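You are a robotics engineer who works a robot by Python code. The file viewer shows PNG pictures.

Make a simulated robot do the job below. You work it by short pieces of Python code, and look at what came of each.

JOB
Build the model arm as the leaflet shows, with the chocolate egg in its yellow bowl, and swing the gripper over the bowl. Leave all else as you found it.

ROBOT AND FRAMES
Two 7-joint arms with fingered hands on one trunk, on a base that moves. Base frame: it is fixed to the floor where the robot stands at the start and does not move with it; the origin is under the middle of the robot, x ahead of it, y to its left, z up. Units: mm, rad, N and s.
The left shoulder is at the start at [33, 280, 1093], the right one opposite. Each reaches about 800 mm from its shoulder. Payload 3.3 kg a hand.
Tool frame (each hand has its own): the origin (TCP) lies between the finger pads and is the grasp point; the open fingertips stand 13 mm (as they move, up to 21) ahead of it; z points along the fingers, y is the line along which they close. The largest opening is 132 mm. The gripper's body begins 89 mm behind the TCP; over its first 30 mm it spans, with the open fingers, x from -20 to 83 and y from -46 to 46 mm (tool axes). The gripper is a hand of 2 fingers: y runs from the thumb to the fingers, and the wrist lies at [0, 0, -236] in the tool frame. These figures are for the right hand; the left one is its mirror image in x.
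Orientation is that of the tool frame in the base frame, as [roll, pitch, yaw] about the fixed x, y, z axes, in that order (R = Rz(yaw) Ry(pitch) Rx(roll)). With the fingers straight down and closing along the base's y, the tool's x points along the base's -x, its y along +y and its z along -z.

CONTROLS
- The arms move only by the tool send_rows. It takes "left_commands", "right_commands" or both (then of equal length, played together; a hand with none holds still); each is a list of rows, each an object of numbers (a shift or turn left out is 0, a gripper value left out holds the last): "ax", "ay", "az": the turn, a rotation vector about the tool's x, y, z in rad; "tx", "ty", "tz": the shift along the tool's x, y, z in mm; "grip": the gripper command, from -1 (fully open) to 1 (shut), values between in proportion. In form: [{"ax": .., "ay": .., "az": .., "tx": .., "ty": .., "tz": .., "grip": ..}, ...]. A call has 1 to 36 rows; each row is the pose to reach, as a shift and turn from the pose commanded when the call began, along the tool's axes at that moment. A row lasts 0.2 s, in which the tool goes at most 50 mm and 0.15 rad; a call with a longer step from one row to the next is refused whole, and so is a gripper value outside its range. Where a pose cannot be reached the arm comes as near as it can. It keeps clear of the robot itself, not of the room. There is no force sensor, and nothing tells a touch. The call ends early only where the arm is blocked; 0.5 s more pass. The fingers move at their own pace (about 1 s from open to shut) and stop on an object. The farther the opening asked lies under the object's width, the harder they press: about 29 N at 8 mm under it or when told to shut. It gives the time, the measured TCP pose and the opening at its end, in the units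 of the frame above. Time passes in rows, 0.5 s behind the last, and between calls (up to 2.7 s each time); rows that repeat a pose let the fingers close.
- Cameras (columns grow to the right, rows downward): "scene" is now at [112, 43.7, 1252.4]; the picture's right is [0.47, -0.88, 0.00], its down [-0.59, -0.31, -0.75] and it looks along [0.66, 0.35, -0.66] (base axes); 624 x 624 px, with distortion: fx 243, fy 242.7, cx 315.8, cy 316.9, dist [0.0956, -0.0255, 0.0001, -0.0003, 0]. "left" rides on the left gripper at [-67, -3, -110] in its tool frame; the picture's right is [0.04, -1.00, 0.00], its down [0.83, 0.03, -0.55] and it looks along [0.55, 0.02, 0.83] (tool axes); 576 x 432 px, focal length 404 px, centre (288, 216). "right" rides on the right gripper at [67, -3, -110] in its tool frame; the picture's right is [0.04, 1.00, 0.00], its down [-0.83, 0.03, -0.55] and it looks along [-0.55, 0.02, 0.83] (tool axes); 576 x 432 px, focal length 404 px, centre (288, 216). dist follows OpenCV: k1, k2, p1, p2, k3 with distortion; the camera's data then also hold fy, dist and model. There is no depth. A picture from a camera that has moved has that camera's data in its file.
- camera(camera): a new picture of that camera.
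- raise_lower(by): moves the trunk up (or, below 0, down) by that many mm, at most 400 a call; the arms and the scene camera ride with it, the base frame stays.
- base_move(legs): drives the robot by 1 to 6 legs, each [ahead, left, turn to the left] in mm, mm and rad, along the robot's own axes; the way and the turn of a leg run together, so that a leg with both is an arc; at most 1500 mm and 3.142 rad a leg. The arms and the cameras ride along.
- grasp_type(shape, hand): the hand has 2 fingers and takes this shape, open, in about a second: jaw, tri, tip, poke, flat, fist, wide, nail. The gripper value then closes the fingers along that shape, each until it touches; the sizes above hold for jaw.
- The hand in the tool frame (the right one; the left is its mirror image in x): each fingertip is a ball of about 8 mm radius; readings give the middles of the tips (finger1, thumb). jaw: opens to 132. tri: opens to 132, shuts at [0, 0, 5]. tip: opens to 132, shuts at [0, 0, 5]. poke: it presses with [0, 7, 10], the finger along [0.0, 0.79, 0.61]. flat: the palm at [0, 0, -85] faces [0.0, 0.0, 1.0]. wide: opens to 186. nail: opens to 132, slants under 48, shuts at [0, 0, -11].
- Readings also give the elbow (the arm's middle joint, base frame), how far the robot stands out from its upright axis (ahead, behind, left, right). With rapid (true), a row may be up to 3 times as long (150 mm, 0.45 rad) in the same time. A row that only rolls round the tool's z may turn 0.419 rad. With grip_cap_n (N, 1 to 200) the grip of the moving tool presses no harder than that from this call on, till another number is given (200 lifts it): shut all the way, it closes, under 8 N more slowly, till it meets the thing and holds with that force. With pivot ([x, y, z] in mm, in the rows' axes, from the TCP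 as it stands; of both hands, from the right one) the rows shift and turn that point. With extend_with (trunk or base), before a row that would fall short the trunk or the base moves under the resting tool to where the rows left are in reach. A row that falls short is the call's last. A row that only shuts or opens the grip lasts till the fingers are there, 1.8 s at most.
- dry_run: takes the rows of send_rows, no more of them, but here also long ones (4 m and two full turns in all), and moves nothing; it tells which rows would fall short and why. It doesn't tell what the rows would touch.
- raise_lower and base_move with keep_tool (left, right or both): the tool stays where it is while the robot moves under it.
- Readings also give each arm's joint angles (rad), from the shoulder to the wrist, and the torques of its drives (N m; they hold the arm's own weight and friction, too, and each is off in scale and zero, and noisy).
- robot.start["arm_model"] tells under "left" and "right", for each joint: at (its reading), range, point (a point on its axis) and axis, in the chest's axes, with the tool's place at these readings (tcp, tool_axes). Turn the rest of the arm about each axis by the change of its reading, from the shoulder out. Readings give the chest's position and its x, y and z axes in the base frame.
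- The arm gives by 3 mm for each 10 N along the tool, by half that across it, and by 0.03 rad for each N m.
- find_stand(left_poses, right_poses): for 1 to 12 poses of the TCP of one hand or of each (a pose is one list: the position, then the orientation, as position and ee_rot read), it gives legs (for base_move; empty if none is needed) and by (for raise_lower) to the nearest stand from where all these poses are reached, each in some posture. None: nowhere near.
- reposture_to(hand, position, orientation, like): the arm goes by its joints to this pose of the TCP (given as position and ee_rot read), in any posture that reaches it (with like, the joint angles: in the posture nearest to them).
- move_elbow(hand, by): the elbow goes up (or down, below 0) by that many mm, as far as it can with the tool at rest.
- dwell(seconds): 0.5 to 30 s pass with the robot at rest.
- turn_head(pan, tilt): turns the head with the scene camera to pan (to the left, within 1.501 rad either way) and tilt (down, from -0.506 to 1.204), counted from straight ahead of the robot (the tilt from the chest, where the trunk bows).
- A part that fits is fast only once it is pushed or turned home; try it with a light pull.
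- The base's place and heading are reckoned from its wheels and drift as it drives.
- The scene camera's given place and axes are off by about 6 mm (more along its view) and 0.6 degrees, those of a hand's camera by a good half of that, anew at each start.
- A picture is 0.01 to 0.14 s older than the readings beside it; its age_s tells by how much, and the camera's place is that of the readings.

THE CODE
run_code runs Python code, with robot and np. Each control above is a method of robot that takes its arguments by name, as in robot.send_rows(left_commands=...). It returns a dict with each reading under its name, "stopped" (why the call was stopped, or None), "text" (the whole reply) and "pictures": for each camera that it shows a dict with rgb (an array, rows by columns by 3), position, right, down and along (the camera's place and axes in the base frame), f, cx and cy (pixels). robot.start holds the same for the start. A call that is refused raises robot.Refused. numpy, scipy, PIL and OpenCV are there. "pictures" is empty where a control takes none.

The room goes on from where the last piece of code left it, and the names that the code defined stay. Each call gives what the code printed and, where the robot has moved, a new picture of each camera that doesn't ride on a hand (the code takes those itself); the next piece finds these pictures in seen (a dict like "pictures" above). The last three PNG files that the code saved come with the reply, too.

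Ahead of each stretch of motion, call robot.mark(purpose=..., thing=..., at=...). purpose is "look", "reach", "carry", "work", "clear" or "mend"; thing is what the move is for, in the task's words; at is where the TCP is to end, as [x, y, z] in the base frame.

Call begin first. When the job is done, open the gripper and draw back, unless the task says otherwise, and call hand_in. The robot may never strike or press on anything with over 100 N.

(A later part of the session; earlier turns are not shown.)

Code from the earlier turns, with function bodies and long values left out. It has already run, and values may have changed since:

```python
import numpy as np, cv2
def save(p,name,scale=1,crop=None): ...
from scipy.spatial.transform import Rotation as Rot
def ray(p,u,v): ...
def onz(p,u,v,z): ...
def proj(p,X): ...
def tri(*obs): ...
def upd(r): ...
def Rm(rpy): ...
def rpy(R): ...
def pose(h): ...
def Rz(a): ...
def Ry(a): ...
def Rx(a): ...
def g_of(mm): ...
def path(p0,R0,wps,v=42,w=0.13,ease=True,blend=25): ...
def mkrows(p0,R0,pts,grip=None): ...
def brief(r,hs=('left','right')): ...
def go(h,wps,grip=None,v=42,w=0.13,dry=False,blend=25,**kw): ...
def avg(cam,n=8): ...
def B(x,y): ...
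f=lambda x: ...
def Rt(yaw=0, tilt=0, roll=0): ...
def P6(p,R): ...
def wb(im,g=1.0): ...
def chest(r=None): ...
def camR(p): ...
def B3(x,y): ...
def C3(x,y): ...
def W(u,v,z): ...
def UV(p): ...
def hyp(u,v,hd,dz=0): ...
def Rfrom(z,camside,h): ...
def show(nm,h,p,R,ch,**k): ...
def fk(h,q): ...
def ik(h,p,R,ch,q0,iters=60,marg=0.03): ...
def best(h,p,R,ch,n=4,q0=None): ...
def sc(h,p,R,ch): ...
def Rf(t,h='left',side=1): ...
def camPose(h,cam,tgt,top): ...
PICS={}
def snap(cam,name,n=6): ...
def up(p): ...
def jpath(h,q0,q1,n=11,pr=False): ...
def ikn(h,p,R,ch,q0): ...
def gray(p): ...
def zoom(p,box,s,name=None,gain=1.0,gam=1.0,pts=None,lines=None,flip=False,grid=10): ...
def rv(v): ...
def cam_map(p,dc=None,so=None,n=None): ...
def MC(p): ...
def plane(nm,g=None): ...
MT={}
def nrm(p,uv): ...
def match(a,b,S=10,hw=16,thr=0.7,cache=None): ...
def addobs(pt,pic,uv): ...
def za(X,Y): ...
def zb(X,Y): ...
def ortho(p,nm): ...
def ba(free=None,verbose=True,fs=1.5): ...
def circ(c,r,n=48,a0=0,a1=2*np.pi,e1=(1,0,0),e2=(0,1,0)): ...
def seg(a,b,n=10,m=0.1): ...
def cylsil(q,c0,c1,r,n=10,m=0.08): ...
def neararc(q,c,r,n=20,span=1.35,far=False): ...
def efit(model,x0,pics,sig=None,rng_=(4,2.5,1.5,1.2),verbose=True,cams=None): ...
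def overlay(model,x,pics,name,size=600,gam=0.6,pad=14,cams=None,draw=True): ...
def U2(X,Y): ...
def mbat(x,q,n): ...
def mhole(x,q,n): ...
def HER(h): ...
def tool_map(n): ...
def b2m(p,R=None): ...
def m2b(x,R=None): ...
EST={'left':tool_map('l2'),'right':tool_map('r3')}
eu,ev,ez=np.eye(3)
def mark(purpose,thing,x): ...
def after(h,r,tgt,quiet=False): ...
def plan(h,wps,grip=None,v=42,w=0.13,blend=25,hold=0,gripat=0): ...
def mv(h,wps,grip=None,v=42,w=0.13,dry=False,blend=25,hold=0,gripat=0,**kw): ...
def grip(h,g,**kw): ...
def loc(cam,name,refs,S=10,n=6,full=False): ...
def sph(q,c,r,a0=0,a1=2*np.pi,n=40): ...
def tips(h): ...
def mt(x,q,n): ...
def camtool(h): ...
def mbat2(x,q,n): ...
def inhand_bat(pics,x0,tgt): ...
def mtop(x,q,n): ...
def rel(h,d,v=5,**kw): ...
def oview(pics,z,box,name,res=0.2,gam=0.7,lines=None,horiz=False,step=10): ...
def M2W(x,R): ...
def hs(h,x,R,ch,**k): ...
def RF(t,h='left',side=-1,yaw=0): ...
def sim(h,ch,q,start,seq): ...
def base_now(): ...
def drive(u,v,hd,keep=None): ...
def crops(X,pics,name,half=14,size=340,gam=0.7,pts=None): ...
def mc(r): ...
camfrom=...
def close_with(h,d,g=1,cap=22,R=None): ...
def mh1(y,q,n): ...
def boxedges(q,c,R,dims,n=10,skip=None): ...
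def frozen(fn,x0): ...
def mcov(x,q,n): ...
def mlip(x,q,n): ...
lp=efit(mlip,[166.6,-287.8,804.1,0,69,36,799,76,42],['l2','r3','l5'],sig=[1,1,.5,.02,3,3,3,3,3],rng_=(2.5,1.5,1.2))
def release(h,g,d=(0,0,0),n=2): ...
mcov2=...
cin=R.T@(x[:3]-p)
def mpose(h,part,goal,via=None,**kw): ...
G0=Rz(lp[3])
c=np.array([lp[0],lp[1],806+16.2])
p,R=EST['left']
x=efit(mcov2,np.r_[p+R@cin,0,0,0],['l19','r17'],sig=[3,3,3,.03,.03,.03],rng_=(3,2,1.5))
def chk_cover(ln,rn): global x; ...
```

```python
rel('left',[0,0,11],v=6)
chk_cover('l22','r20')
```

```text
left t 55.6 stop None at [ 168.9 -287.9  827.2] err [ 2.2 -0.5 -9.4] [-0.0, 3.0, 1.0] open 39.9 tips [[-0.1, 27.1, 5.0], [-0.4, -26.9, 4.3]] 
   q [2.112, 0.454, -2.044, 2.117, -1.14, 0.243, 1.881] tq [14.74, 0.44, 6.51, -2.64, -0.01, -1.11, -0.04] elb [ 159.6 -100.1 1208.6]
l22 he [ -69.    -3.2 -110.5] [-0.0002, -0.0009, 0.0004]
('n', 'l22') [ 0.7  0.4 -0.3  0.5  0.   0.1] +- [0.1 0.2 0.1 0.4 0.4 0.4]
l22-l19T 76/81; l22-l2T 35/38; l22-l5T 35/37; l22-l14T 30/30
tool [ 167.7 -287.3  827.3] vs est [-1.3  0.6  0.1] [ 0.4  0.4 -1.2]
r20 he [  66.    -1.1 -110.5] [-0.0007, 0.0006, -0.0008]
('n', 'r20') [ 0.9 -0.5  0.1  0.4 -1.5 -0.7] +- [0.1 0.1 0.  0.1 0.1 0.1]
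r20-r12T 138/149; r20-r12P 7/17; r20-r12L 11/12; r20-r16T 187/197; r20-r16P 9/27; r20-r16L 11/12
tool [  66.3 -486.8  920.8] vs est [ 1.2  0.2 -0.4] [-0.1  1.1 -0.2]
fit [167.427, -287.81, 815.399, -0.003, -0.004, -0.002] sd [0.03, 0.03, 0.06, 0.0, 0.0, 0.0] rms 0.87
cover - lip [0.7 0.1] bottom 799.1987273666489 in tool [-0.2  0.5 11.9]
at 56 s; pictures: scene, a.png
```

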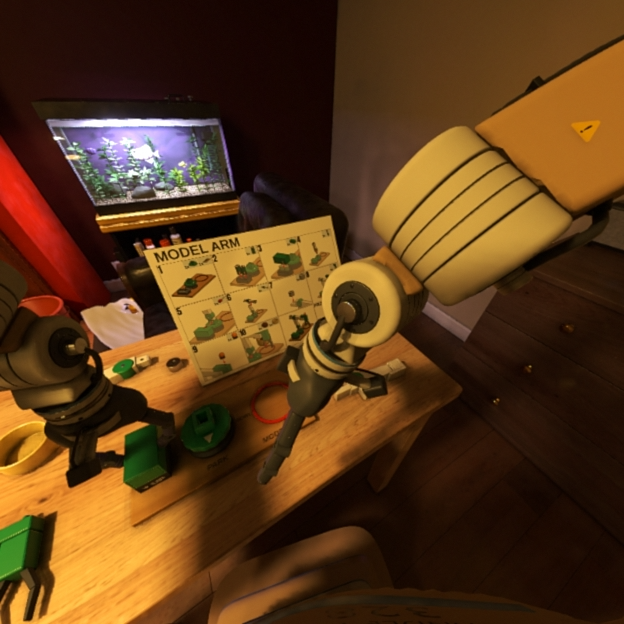

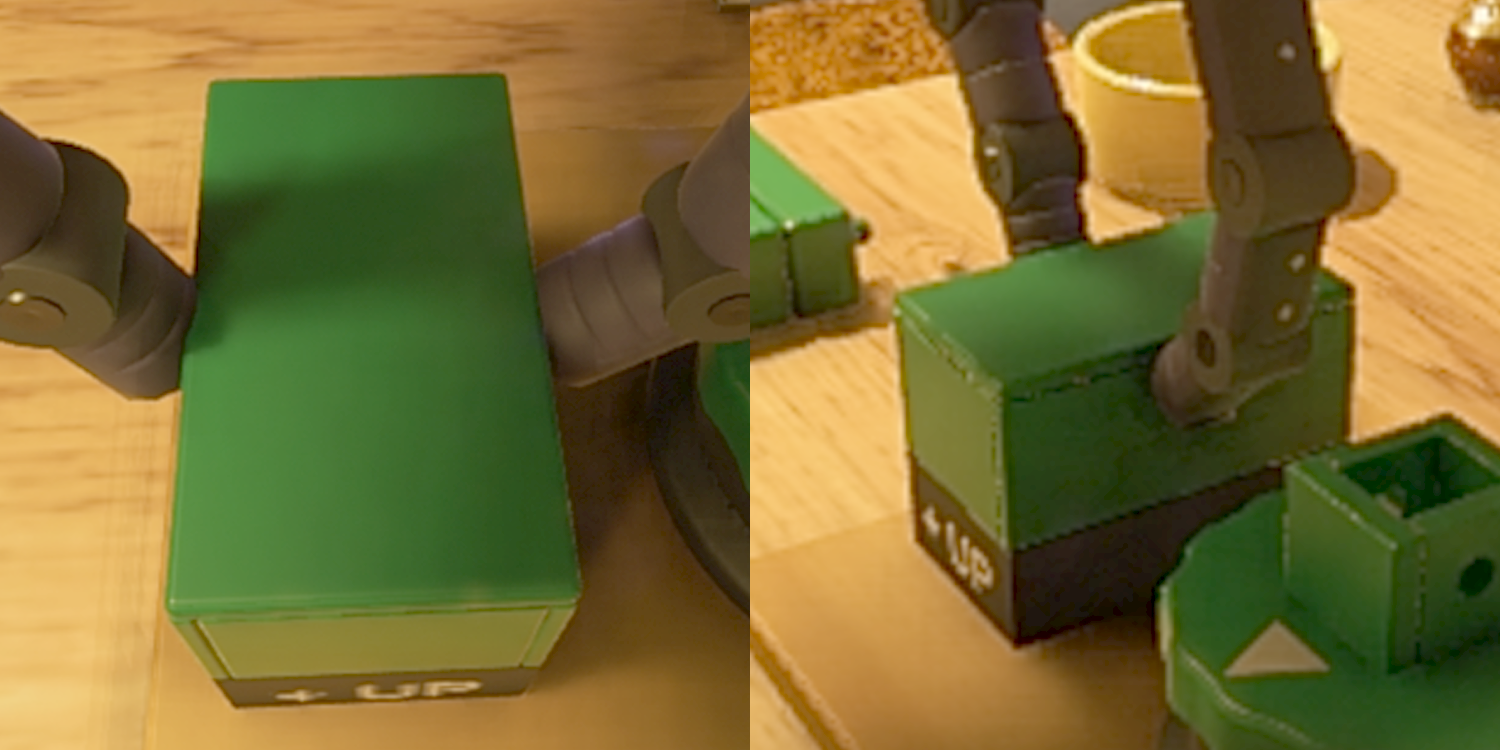

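```python
mark('clear','battery cover',EST['left'][0]+[0,0,45])
release('left',g_of(58),(0,0,-2.5))
EPOCH=[1]
for n,p in PICS.items(): p['ep']=1 if n in ('l22','r20') else 0
for k in [k for k in MT if k[2]=='P' and PICS[k[0]]['ep']!=PICS[k[1]]['ep']]: del MT[k]
_snap0=snap
def snap(cam,name,n=6):
    p=_snap0(cam,name,n); p['ep']=EPOCH[0]; return p
_match0=match
def match(a,b,**k):
    c=_match0(a,b,**k)
    if PICS[a]['ep']!=PICS[b]['ep']: MT.pop((a,b,'P'),None)
    return c
p=PICS['l17']; p['n']=np.zeros(6)
for rep in range(2):
    for b in ['l2','l5','l14','l11']: match('l17',b,S=10)
    ba(free=['l17'],verbose=rep)
ba()
oview(['l11','l17'],790.6,(365,440,-300,-145),'a.png',res=0.12,step=5)
oview(['l11'],784.4,(385,435,-300,-255),'b.png',res=0.07,step=5)
```

```text
left t 56.5 stop None at [ 169.  -287.1  826.7] err [ 1.4  0.2 -0.6] [-3.0, -3.0, 2.0] open 57.3 tips [[-0.1, 36.5, 4.7], [0.5, -36.7, 4.3]] 
   q [2.11, 0.457, -2.044, 2.119, -1.14, 0.236, 1.881] tq [12.17, -0.08, 4.97, -1.05, -0.06, 0.05, 0.05] elb [ 160.6  -97.9 1208.8]
('n', 'l17') [-1.1  0.8  0.6  0.3  0.4  0.5] +- [0.3 0.4 0.4 1.  1.1 1. ]
l17-l11T 13/16; l17-l2T 1/3
('dc', 'left') [-3.2  0.8  3.4  0.6 -1.4 -3.9] +- [0.5 0.7 0.9 0.4 0.8 0.9]
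('dc', 'right') [ 2.9  0.7  0.6 -1.  -3.  -2. ] +- [0.6 0.9 0.8 0.3 1.  0.7]
('dc', 'scene') [ -1.   -2.1   0.6 -12.1  -1.   -9.7] +- [0.9 1.1 1.1 0.8 1.1 1. ]
('g', 0) [762.4 776.6 283.    2.6 524.9] +- [1.  1.  1.  1.3 0.6]
('so', 0) [ 1.8 -3.5  0.1] +- [0.9 1.  1. ]
('so', 2) [-0.1  2.2  4.2] +- [0.3 0.3 0.4]
at 56 s; pictures: scene, a.png, b.png
```

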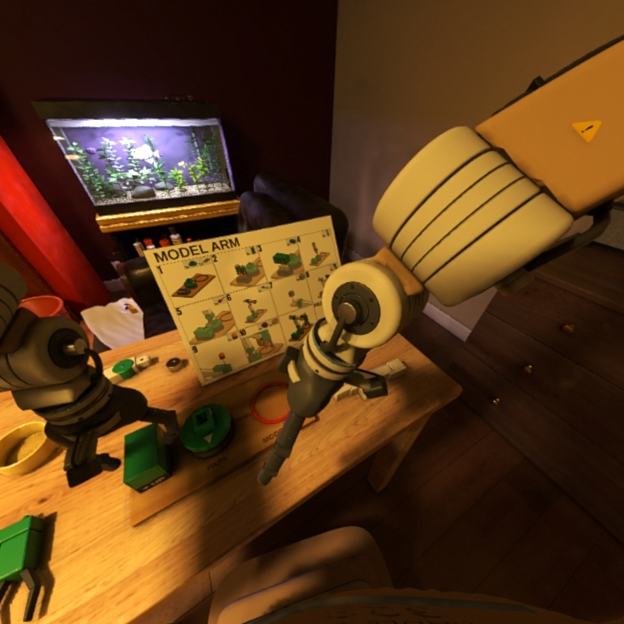

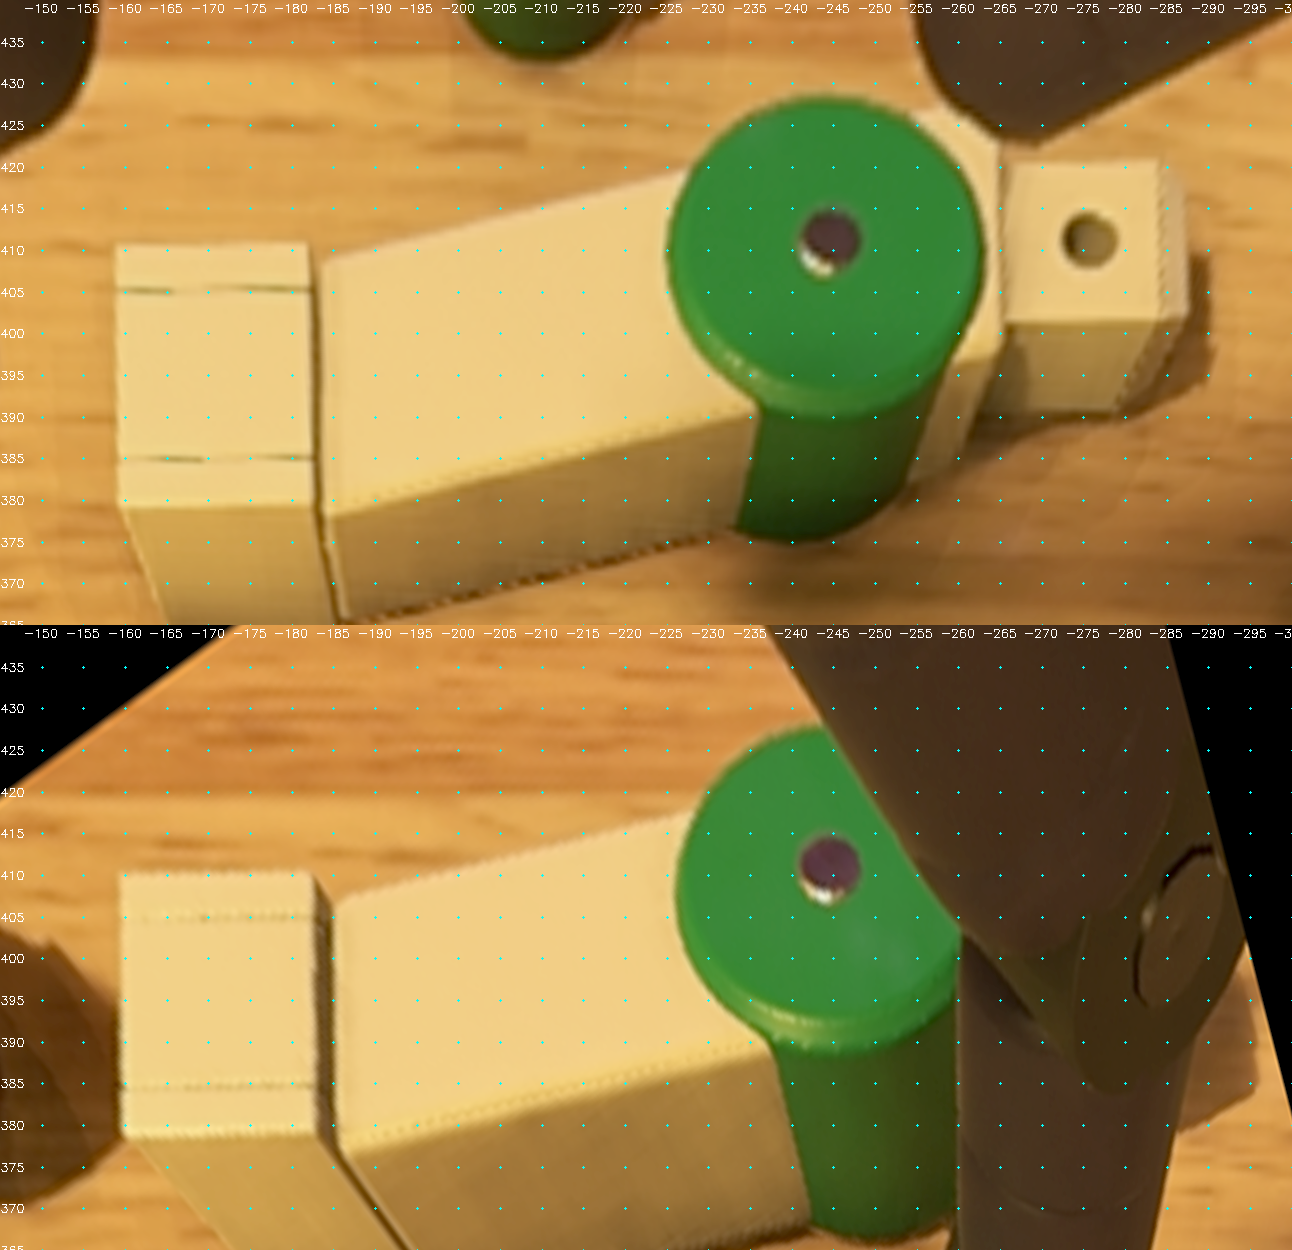

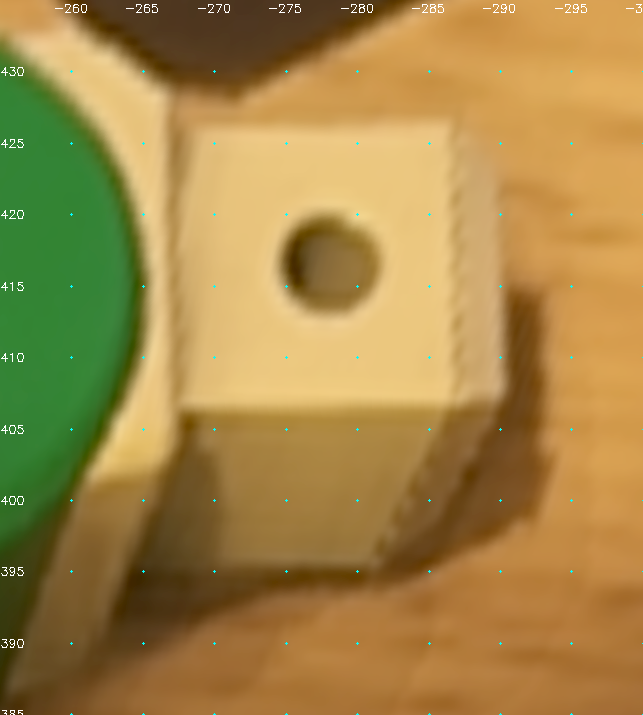

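```python
# mast frame: x lean, y thickness, z up; origin at the peg's root
MD=dict(pw=9.9,pt=7.9,pl=19.8,hz=-11.,hubx=5.3,hubz=22.,huby=12.3,hubr=19.4,bx=21.5,bw=15.8,bt=14.,bz0=84.,bz1=107.5,tw=15.,ty=12.,tx0=0.,tk=.25)
def mast_lines(d,q,O,R,parts='PHBTC'):
    T=lambda L:O+np.array(L)@R.T; o=R.T@(q['position']-O); sy=1 if o[1]>0 else -1; out=[]
    if 'P' in parts:
        out+=boxedges(q,T([0,0,-d['pl']/2-2]),R,(2*d['pw'],2*d['pt'],d['pl']-4),n=8,skip=lambda ax,p0,p1:ax!=2)
    if 'E' in parts:
        out+=[T(seg([-d['pw'],sy*d['pt'],-d['pl']],[d['pw'],sy*d['pt'],-d['pl']],8))]
    if 'C' in parts: out.append(T(circ([0,sy*d['pt'],d['hz']],3.45,24,e1=(1,0,0),e2=(0,0,1))))
    if 'H' in parts: out.append(T(circ([d['hubx'],sy*d['huby'],d['hubz']],d['hubr'],48,e1=(1,0,0),e2=(0,0,1))))
    if 'B' in parts:
        out+=boxedges(q,T([d['bx'],0,(d['bz0']+d['bz1'])/2]),R,(2*d['bw'],2*d['bt'],d['bz1']-d['bz0']),n=10,skip=lambda ax,p0,p1:ax!=2 and p0[2]<0 and not (ax==0 and p0[1]*sy>0))
    if 'T' in parts:
        for s in (1,-1): out.append(T(seg([d['tx0']+d['tk']*42+s*d['tw'],sy*d['ty'],42],[d['tx0']+d['tk']*80+s*d['tw'],sy*d['ty'],80],12)))
    return out
RM0=np.stack([-eu,ez,ev],1)
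keys=list(MD)
def mm(x,q,n):
    d=dict(zip(keys,x[4:])); parts={'l11':'PECHBT','l17':'BT','l5':'PECHT','l2':'PCHBT','r3':'PCHB','l10':'PECHBT'}[n]
    return mast_lines(d,q,np.array(x[:3]),Rz(x[3])@RM0,parts)
x0=[416.3,-267,776.5,0.012]+list(MD.values())
sg=[3,.3,.3,.02]+[1,1,1,2,2,2,2,1,2,1,1,2,2,2,2,2,.03]
xm=efit(mm,x0,['l11','l17','l5','l2','r3'],sig=sg,rng_=(3,2,1.5,1.2),verbose=False)
print(np.round(xm[:4],3).tolist(),{k:round(float(a),2) for k,a in zip(keys,xm[4:])})
overlay(mm,xm,['l11','l5','l2','r3'],'a.png',size=700,pad=8)
def msock(x,q,n):
    u,v,z,a=x[:4]; R=Rz(a); c=np.array([u,v,z]); out=[]
    for hx,hy in ((x[4],x[5]),(x[6],x[7])):
        cs=[c+R@[sx*hx,sy*hy,0] for sx,sy in ((1,1),(1,-1),(-1,-1),(-1,1))]
        out+=[seg(cs[i],cs[(i+1)%4],8,.15) for i in range(4)]
    return out
sk0=efit(msock,[167,-377.3,837.6,0,10.25,8.25,15.8,13.9],['l2','r3','l5','r15'],sig=[2,2,2,.03,.5,.5,.5,.5],rng_=(2,1.5,1.2))
overlay(msock,sk0,['l2','r3','l5','r20'],'b.png',size=500,gam=.5)
```

```text
[416.671, -266.946, 776.284, 0.016] {'pw': 10.01, 'pt': 7.68, 'pl': 19.76, 'hz': -11.33, 'hubx': 5.1, 'hubz': 22.4, 'huby': 12.08, 'hubr': 19.44, 'bx': 19.4, 'bw': 15.87, 'bt': 13.45, 'bz0': 85.17, 'bz1': 108.5, 'tw': 15.95, 'ty': 11.03, 'tx0': 0.12, 'tk': 0.23}
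fit [167.085, -376.777, 837.229, -0.004, 10.209, 8.091, 15.747, 13.653] sd [0.04, 0.04, 0.04, 0.0, 0.04, 0.05, 0.04, 0.05] rms 0.55
at 56 s; pictures: a.png, b.png
```

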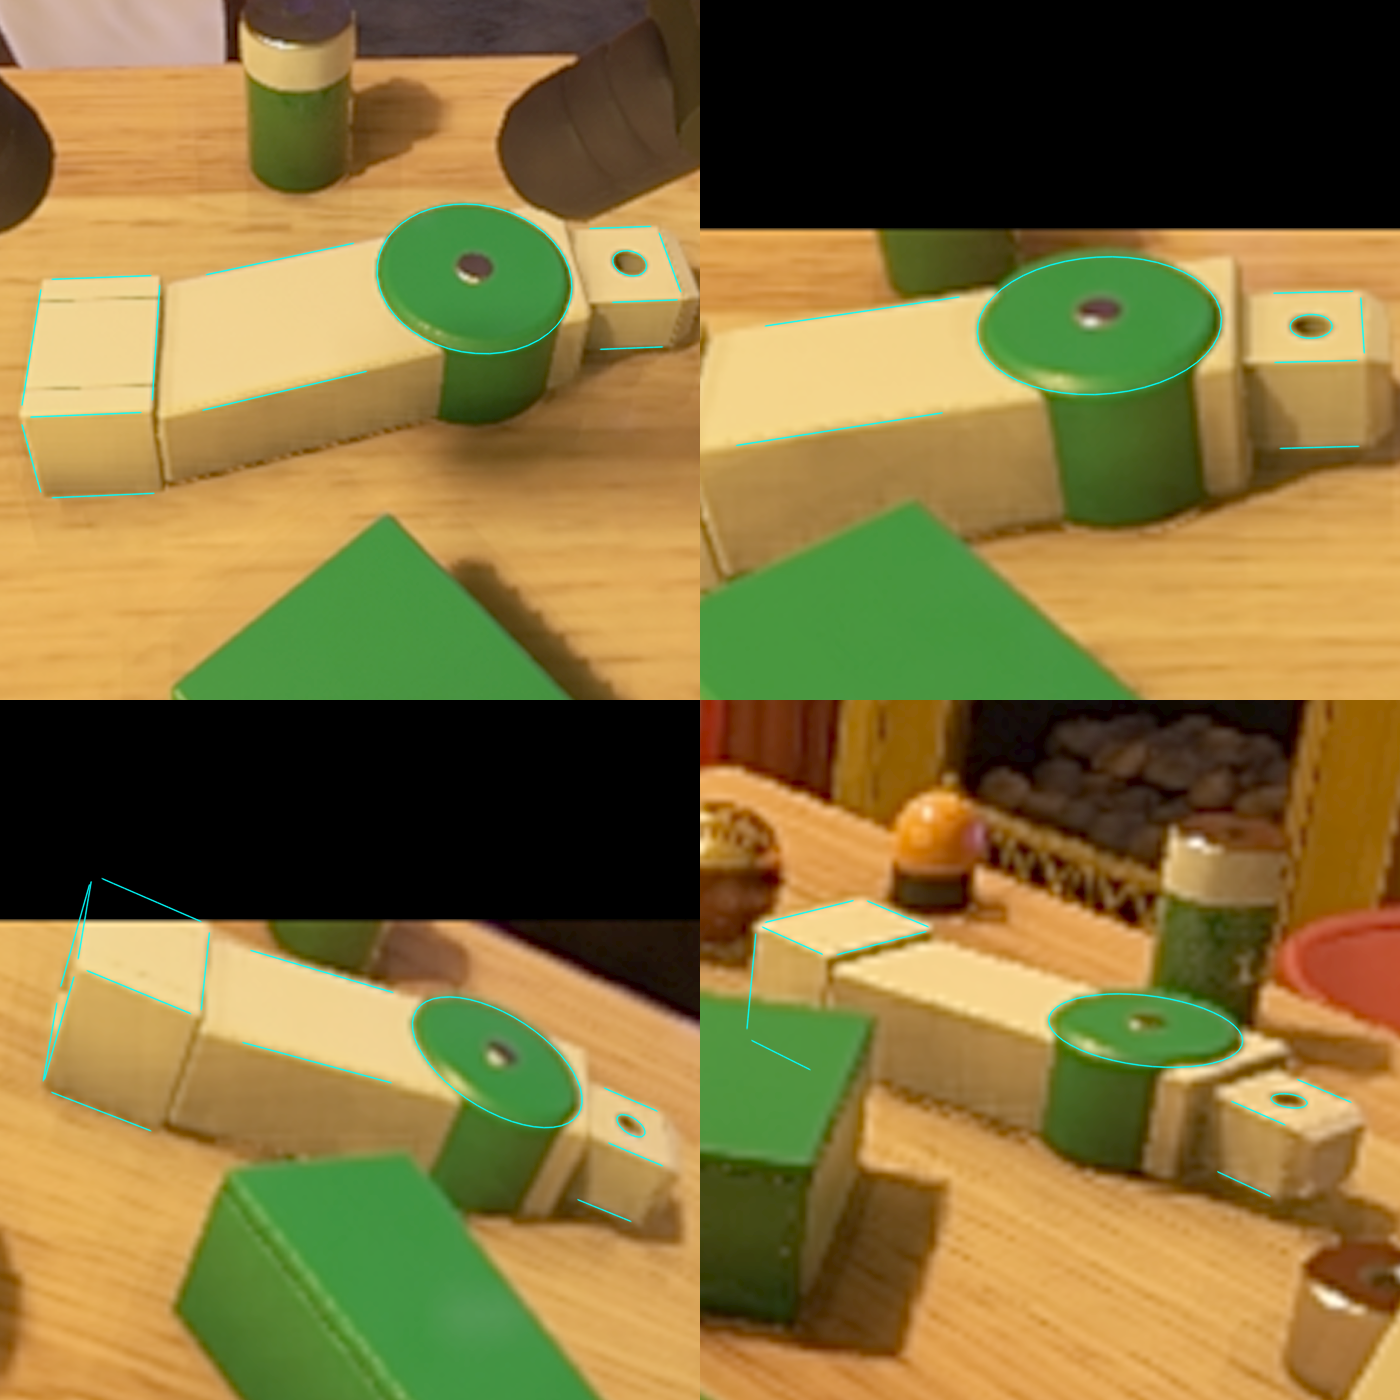

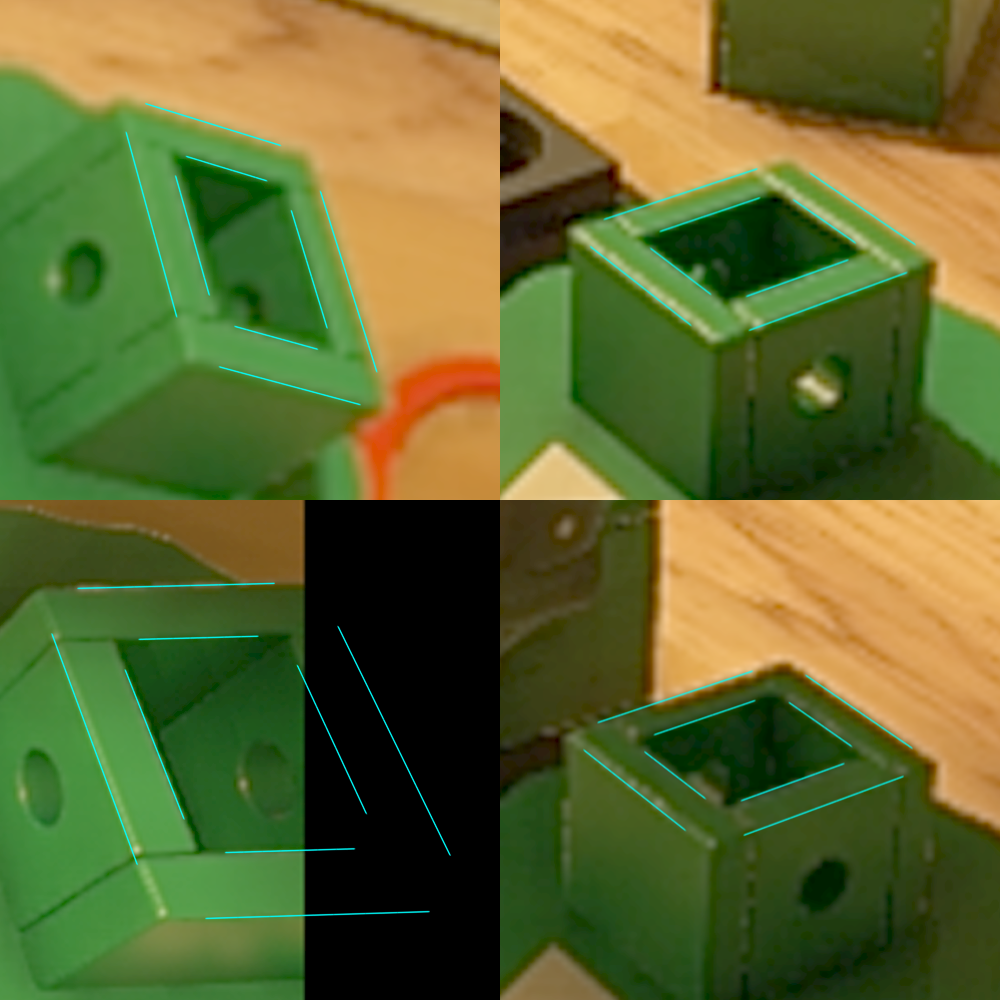

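```python
MD=dict(zip(keys,[float(a) for a in xm[4:]])); OM=np.array(xm[:3]); RM=Rz(xm[3])@RM0
tdir=np.array([MD['tk'],0,1.]); tdir/=np.linalg.norm(tdir)
Rg=Rfrom(-ev,tdir,'left')            # tool in mast frame
pg=np.array([MD['tx0']+MD['tk']*55,0,55.])-Rg@[0,0,4.5]
tg=OM+RM@pg; Rp=RM@Rg; print(tg,Rp)
p,R=EST['left']
wps=[(p+[0,0,45],R),(tg+[-12,0,55],Rp),(tg,Rp)]
mv('left',wps,dry=True,v=38,blend=18)
SK=np.array([sk0[0]+.7,sk0[1],sk0[2]])
hov=SK+pg+[0,0,36]
def turnpath(p0,R0,p1,R1,via,sgn,n=8):
    # swing of the tool's z plus roll about it, spread evenly along a curved way
    z0,z1=R0[:,2],R1[:,2]; ax=np.cross(z0,z1); ang=np.arctan2(np.linalg.norm(ax),z0@z1); ax=ax/(np.linalg.norm(ax)+1e-12)
    D=(rv(ax*ang)@R0).T@R1; roll=np.arctan2(D[1,0],D[0,0])
    if roll*sgn<0: roll+=2*np.pi*sgn
    out=[]
    for t in np.linspace(0,1,n+1)[1:]:
        out.append(((1-t)**2*np.array(p0)+2*t*(1-t)*np.array(via)+t*t*np.array(p1),rv(ax*ang*t)@R0@Rz(roll*t)))
    return out,roll
for sgn in (1,-1):
    tp_,roll=turnpath(tg+[-15,0,70],Rp,hov+[0,20,25],Rg,[300,-220,980],sgn); print(roll)
    mv('left',wps+[(tg+[-15,0,70],Rp)]+tp_+[(hov,Rg),(hov+[0,0,-36],Rg)],dry=True,v=80,w=.25,blend=0)
```

```text
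[ 403.  -212.2  780.8] [[ 0.2 -1.   0. ]
 [-1.  -0.2  0. ]
 [ 0.   0.  -1. ]]
14 every row is in reach
3.157862366110187
24 left hand would fall short: row 17, 18, 19, 20, 21, 22, 23, 24 (row 17: joint 3 at its end (1 is at the shoulder); short by 4.0 mm and 1.92 rad; another posture of the arm reaches the last pose; with extend_with the robot looks for a place from which the rows are in reach)
-3.1253229410693995
23 every row is in reach
at 56 s; pictures: scene
```

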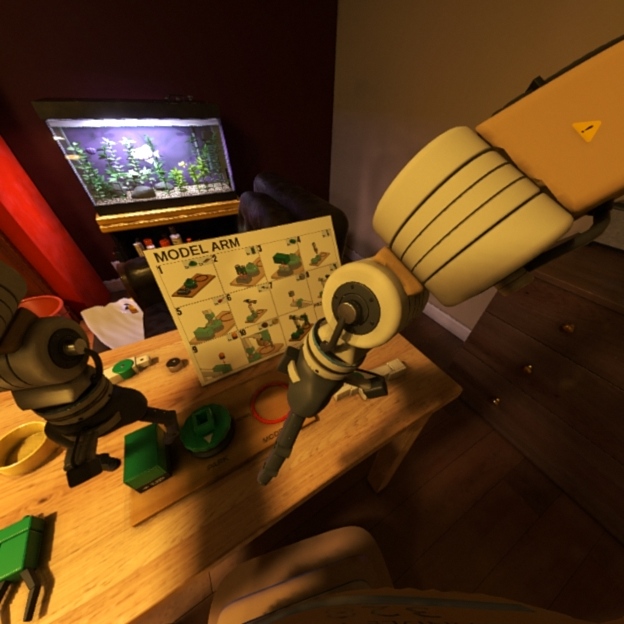

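```python
mark('reach','mast (upper arm)',tg); mv('left',wps,v=38,blend=18,grip=g_of(56),gripat=.2)
l23=snap('left','l23'); r21=loc('right','r21',['r20','r12'])
cams={'l23':camfrom('left',*EST['left'],l23['rgb'])}
def mpose_model(parts,R0_):
    return lambda x,q,n: mast_lines(MD,q,np.array(x[:3]),rv(x[3:6])@R0_,parts[n] if isinstance(parts,dict) else parts)
f=mpose_model('CHBT',RM)
x=efit(f,np.r_[OM,0,0,0],['l23'],sig=[5,5,2,.005,.005,.02],cams=cams,rng_=(12,6,3,1.5)); print('mast - expected',x[:3]-OM,np.round(x[3:],3))
overlay(f,x,['l23'],'a.png',cams=cams,pad=60,size=900)
```

```text
left t 60.5 stop None at [ 402.8 -210.3  783.2] err [-0.2  1.8  2.4] [2.0, -6.0, 11.0] open 54.7 tips [[-0.4, 36.9, 6.0], [0.2, -36.4, 4.5]] 
   q [1.806, 0.225, -2.449, 0.688, -1.087, 0.73, -0.466] tq [17.86, -0.15, 2.07, -2.98, -0.1, 0.06, -0.04] elb [ 182.1 -164.8 1124.8]
l23 he [ -67.8   -3.7 -109.3] [0.0003, -0.0002, 0.0006]
r21 he [  65.8   -1.1 -110.6] [-0.0004, 0.0014, -0.0012]
('n', 'r21') [ 0.4 -0.6  0.1 -0.3 -1.2 -0.7] +- [0.1 0.1 0.  0.1 0.1 0.1]
r21-r20T 147/158; r21-r20P 33/33; r21-r20L 9/9; r21-r12T 126/133; r21-r12L 10/11
tool [  65.9 -486.8  920.9] vs est [-0.4  0.1  0.1] [-0.7 -0.2  0.1]
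fit [419.814, -265.72, 775.192, 0.007, 0.007, 0.036] sd [0.06, 0.04, 0.06, 0.0, 0.0, 0.0] rms 0.9
mast - expected [ 3.1  1.2 -1.1] [0. 0. 0.]
at 61 s; pictures: scene, a.png
```

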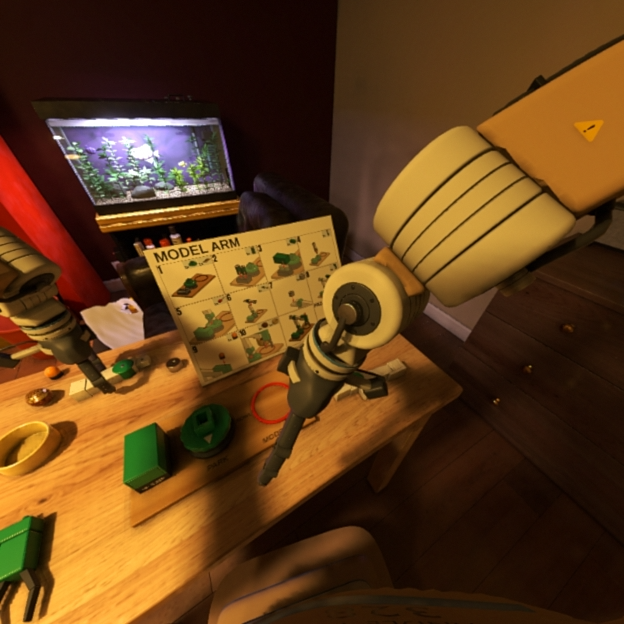

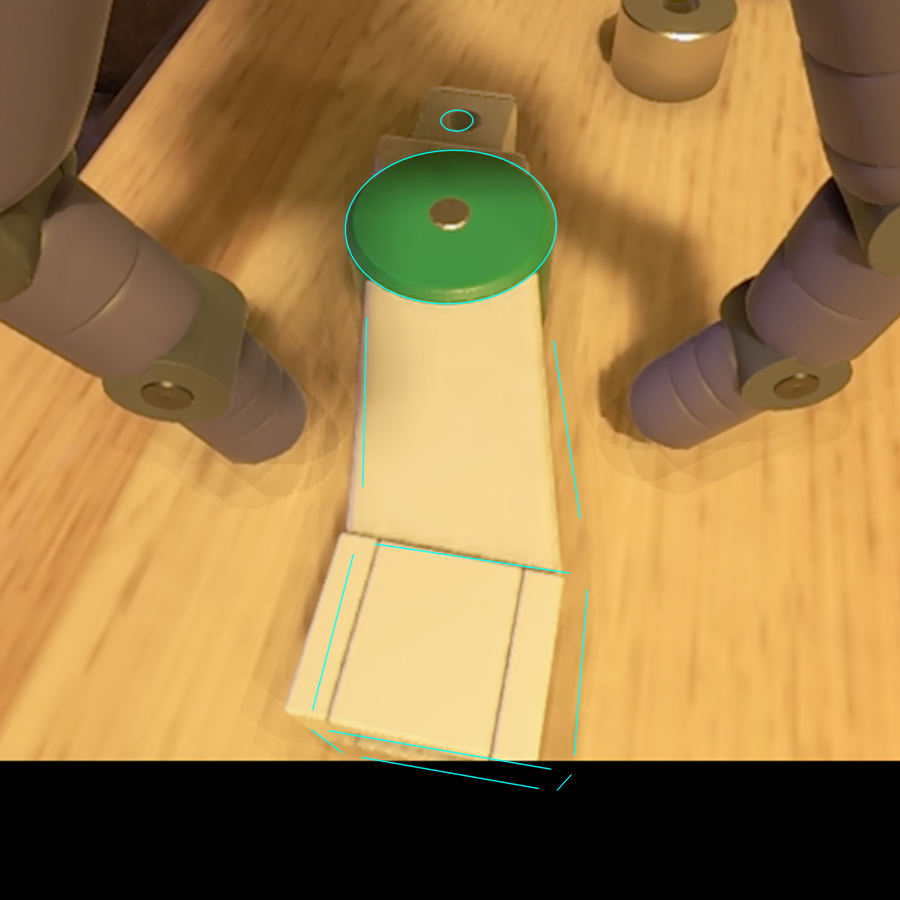

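```python
x=efit(f,np.r_[OM+[3.2,1.2,-1.3],0,0,-0.008],['l23'],sig=[5,5,2,.005,.005,.01],cams=cams,rng_=(4,3,1.5)); print('mast - expected',x[:3]-OM,np.round(x[3:],3).tolist())
overlay(f,x,['l23'],'a.png',cams=cams,pad=30,size=900)
gp=x[:3]+rv(x[3:6])@RM@pg; print('shift',gp-EST['left'][0])
```

```text
fit [418.694, -265.933, 775.306, 0.002, 0.007, -0.014] sd [0.05, 0.06, 0.06, 0.0, 0.0, 0.0] rms 0.92
mast - expected [ 2.  1. -1.] [0.002, 0.007, -0.014]
shift [ 2.8  1.2 -0.8]
at 61 s; pictures: a.png
```

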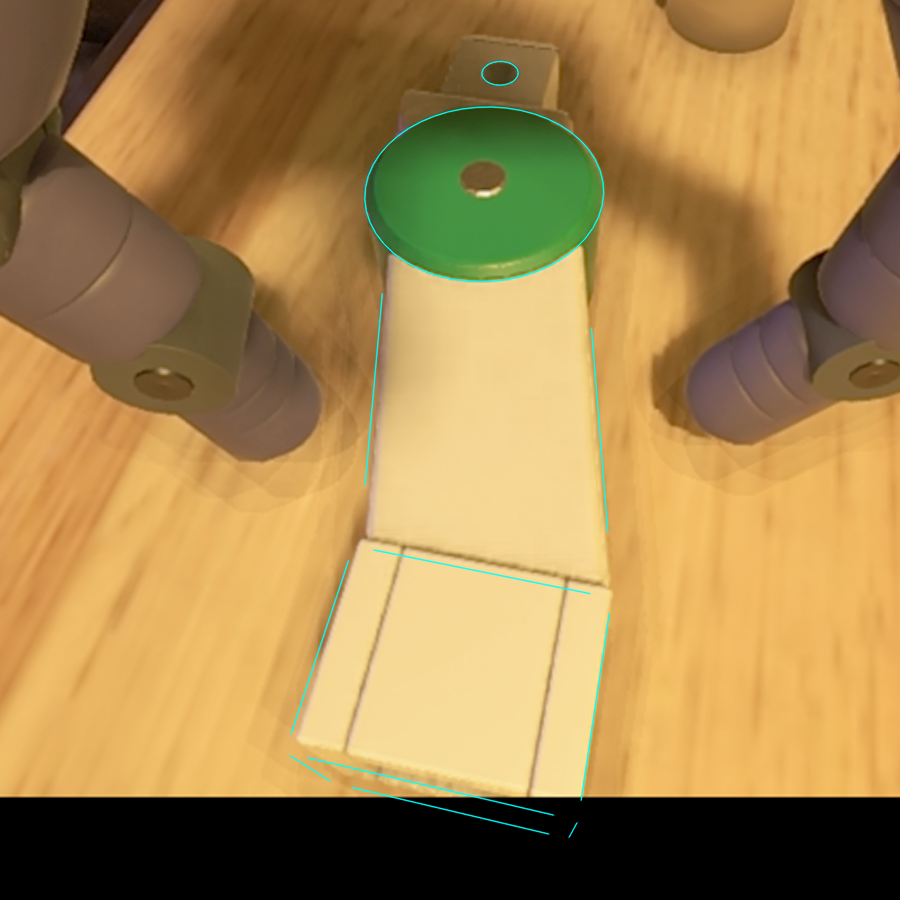

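```python
close_with('left',[2.4,1.0,-1.5],cap=200)
l24=snap('left','l24')
p,R=EST['left']; hov=SK+pg+[0,0,36]
tp_,roll=turnpath(p+[-15,0,70],R,hov+[0,20,25],Rg,[300,-220,980],-1)
wps=[(p+[0,0,30],R),(p+[-15,0,70],R)]+tp_+[(hov,Rg)]
rows=plan('left',wps,v=36,w=.135,blend=15); print(len(rows))
print(robot.dry_run(left_commands=rows[:36])['text'])
save(l24,'a.png',1.5)
```

```text
left t 62.7 stop None at [ 405.9 -210.2  779.3] err [0.6 1.  0. ] [-0.0, -8.0, 1.0] open 25.0 tips [[-0.2, 20.7, 4.2], [-0.3, -20.0, 3.6]] 
   q [1.794, 0.208, -2.48, 0.653, -1.07, 0.764, -0.475] tq [18.01, -0.23, 1.84, -3.1, -0.02, 0.04, -0.05] elb [ 183.6 -167.7 1118.8]
l24 he [ -66.1   -3.9 -111.8] [-0.0021, -0.003, 0.0]
30
every row is in reach
left fingertips at the last pose, as now bent (base frame): [[623.0, -149.0, 924.0], [584.0, -153.0, 933.0]]
at 63 s; pictures: scene, a.png
```

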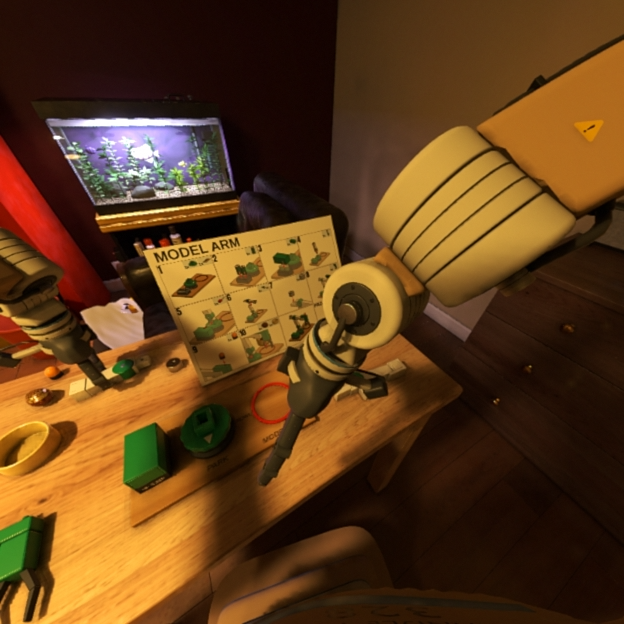

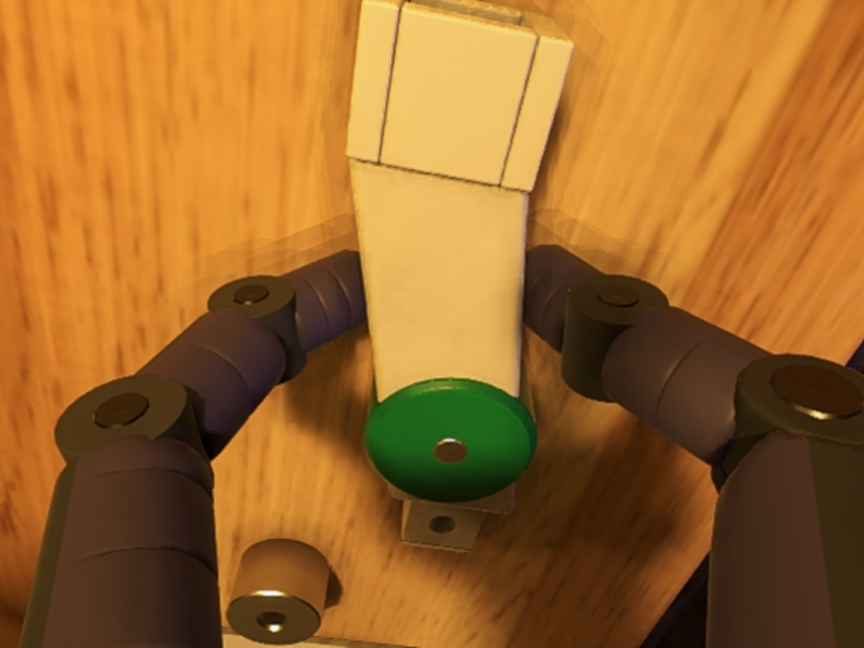

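```python
mark('carry','mast (upper arm)',hov); mv('left',wps,v=36,w=.135,blend=15)
l25=loc('left','l25',['r21','r3','l2','s4','s3'],S=14); r22=loc('right','r22',['r21','r20'])
save(l25,'a.png',2); save(up(r22),'b.png',2)
```

```text
left t 69.7 stop None at [ 182.5 -373.8  928. ] err [ 1.9 -1.5 -0.2] [4.0, -10.0, -0.0] open 25.1 tips [[-0.2, 20.7, 4.2], [-0.3, -20.0, 3.6]] 
   q [1.089, 1.213, -1.587, 2.112, 0.161, 0.429, 2.882] tq [9.14, 2.74, 6.11, 2.06, 1.54, 0.51, 0.01] elb [  71.3   92.  1026.4]
l25 he [ -67.7   -5.  -110.6] [-0.0024, -0.0016, -0.0003]
('n', 'l25') [-0.6 -1.4  0.6  1.6  2.  -1.1] +- [0.2 0.1 0.1 0.3 0.3 0.3]
l25-l2L 11/11; l25-s4T 9/9; l25-s4L 82/83; l25-s3T 41/41; l25-s3L 129/130; l25-l2T 8/8
tool [ 180.2 -374.5  929.7] vs est [-0.4 -2.2  1.4] [ 5.4 -8.6  0.7]
r22 he [  66.1   -1.2 -110.5] [-0.0029, -0.0011, -0.0003]
('n', 'r22') [ 0.5 -0.7  0.  -0.1 -1.4 -0.6] +- [0.1 0.1 0.1 0.1 0.1 0.1]
r22-r21T 140/148; r22-r21P 33/33; r22-r21L 10/11; r22-r20T 112/120; r22-r20P 22/23; r22-r20L 11/13
tool [  66.  -486.4  920.8] vs est [ 0.1  0.3 -0.1] [-0.4  0.   0. ]
at 70 s; pictures: scene, a.png, b.png
```

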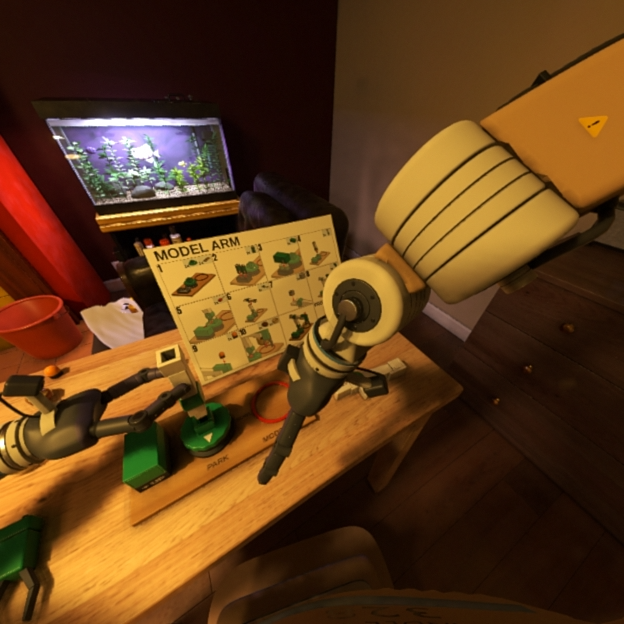

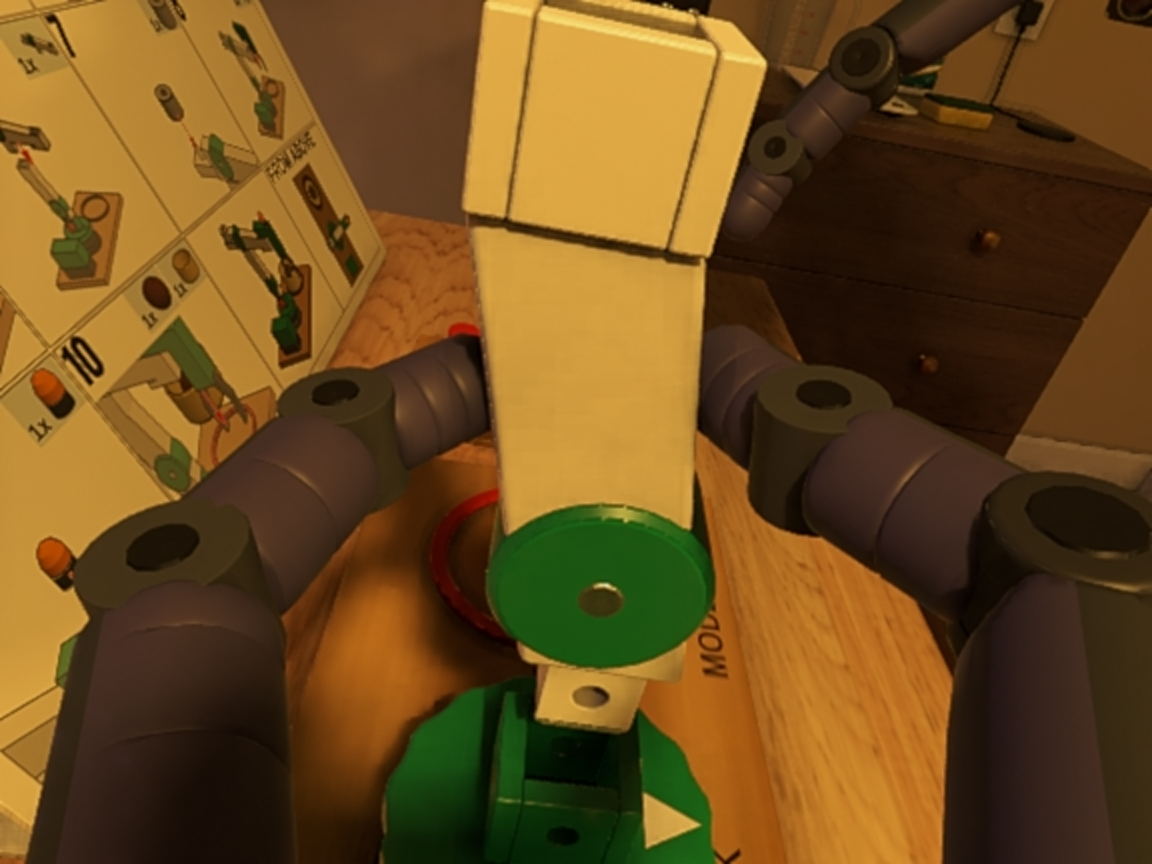

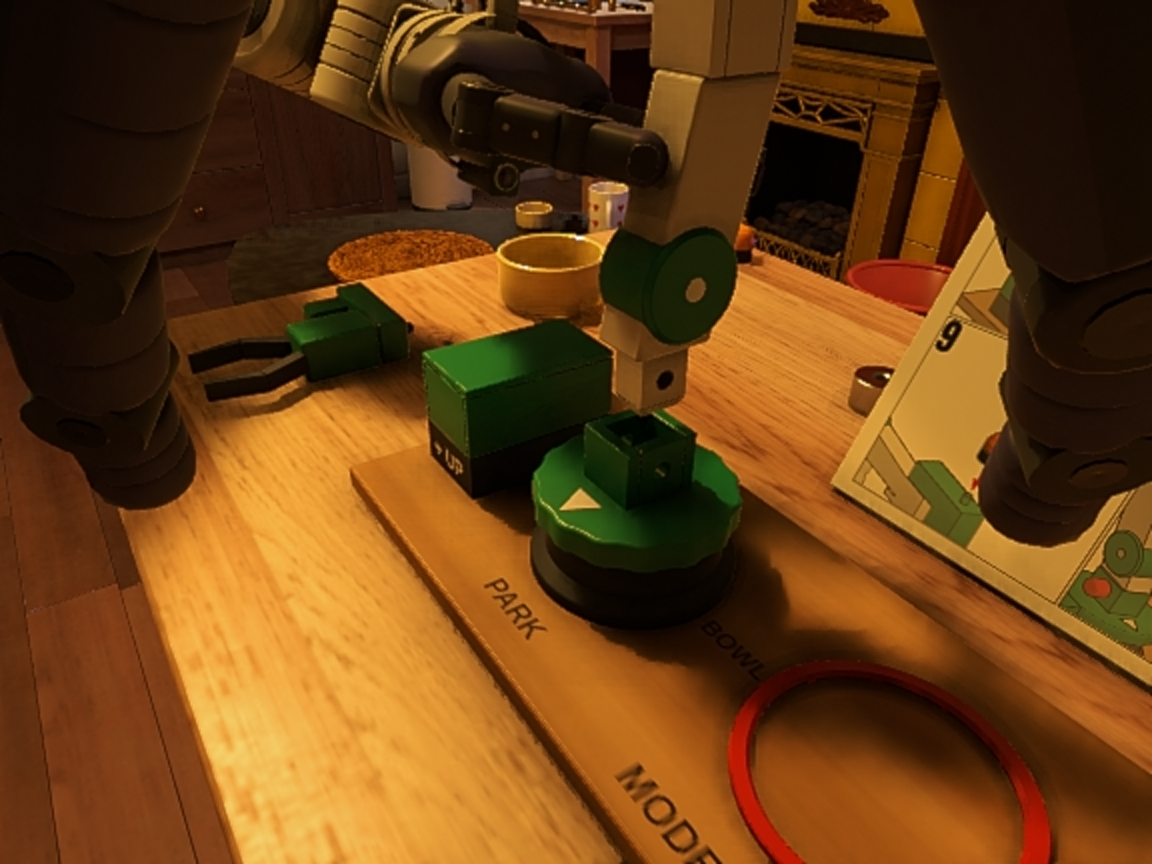

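```python
ba()
EST['left']=tool_map('l25')
p,R=EST['left']; Rm_=R@Rg.T; Om_=p-Rm_@pg
f=mpose_model({'l25':'PECHBT','r22':'PECHB'},Rm_)
x=efit(f,np.r_[Om_,0,0,0],['l25','r22'],sig=[3,3,3,.02,.02,.02],rng_=(5,3,1.5))
def mm2(x,q,n):
    d=dict(zip(keys,x[6:])); return mast_lines(d,q,np.array(x[:3]),rv(x[3:6])@Rm_,{'l25':'PECHBT','r22':'PECHBT'}[n])
x2=efit(mm2,np.r_[x,list(MD.values())],['l25','r22'],sig=[3,3,3,.02,.02,.02]+[.1,.1,.1,.1,.1,.2,.2,.2,.2,.2,.3,.5,.5,1,1,.3,.004],rng_=(3,2,1.2),verbose=False)
print(np.round(x2[:6],3).tolist(),{k:round(float(a),2) for k,a in zip(keys,x2[6:])})
print('mast rot',np.round(Rot.from_matrix(rv(x2[3:6])@Rm_).as_rotvec(),4).tolist())
def msock2(x,q,n,top=True):
    u,v,z,a=x[:4]; R=Rz(a); c=np.array([u,v,z]); o=q['position']-c; sy=1 if o[1]>0 else -1
    out=msock(np.r_[x[:4],sk0[4:]],q,n) if top else []
    out.append(c+circ([0,sy*13.7,-11.3],3.6,24,e1=(1,0,0),e2=(0,0,1))@R.T)
    out+=boxedges(q,c-[0,0,11.5],R,(31.5,27.3,23),n=8,skip=lambda ax,p0,p1:ax!=2 and p0[2]>0)
    return out
sk=efit(msock2,[167.8,-376.8,837.2,0],['l25','r22'],sig=[2,2,.5,.02],rng_=(3,2,1.2))
overlay(lambda _,q,n:mm2(x2,q,n)+msock2(sk,q,n),None,['l25','r22'],'a.png',size=800,gam=.5,pad=4)
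overlay(lambda _,q,n:mm2(x2,q,n)[:5]+msock2(sk,q,n),None,['l25','r22'],'b.png',size=800,gam=.45,pad=6)
```

```text
('dc', 'left') [-2.9  0.4  3.9  0.5 -0.7 -4.8] +- [0.4 0.4 0.6 0.3 0.5 0.6]
('dc', 'right') [ 2.7  0.4  1.2 -1.  -2.2 -2.7] +- [0.5 0.6 0.6 0.3 0.7 0.5]
('dc', 'scene') [ -0.9  -1.7   1.3 -11.9  -1.9 -10.3] +- [0.8 0.8 1.  0.8 0.9 0.9]
('g', 0) [761.9 776.1 283.5   3.2 524.3] +- [0.7 0.7 0.8 0.8 0.5]
('so', 0) [ 1.7 -3.7  0.2] +- [0.9 0.9 1. ]
('so', 2) [-0.1  2.1  4.2] +- [0.3 0.3 0.4]
fit [168.214, -379.286, 872.831, -0.023, 0.004, -0.022] sd [0.03, 0.03, 0.02, 0.0, 0.0, 0.0] rms 0.83
[168.2, -379.273, 872.84, -0.023, 0.002, -0.019] {'pw': 9.9, 'pt': 7.7, 'pl': 19.81, 'hz': -11.24, 'hubx': 5.0, 'hubz': 22.29, 'huby': 11.79, 'hubr': 19.72, 'bx': 19.59, 'bw': 15.84, 'bt': 13.48, 'bz0': 85.06, 'bz1': 108.47, 'tw': 15.78, 'ty': 10.86, 'tx0': 0.07, 'tk': 0.23}
mast rot [-0.0176, -0.0074, -0.0179]
fit [167.91, -376.608, 836.839, 0.008] sd [0.03, 0.04, 0.04, 0.0] rms 0.92
at 70 s; pictures: a.png, b.png
```

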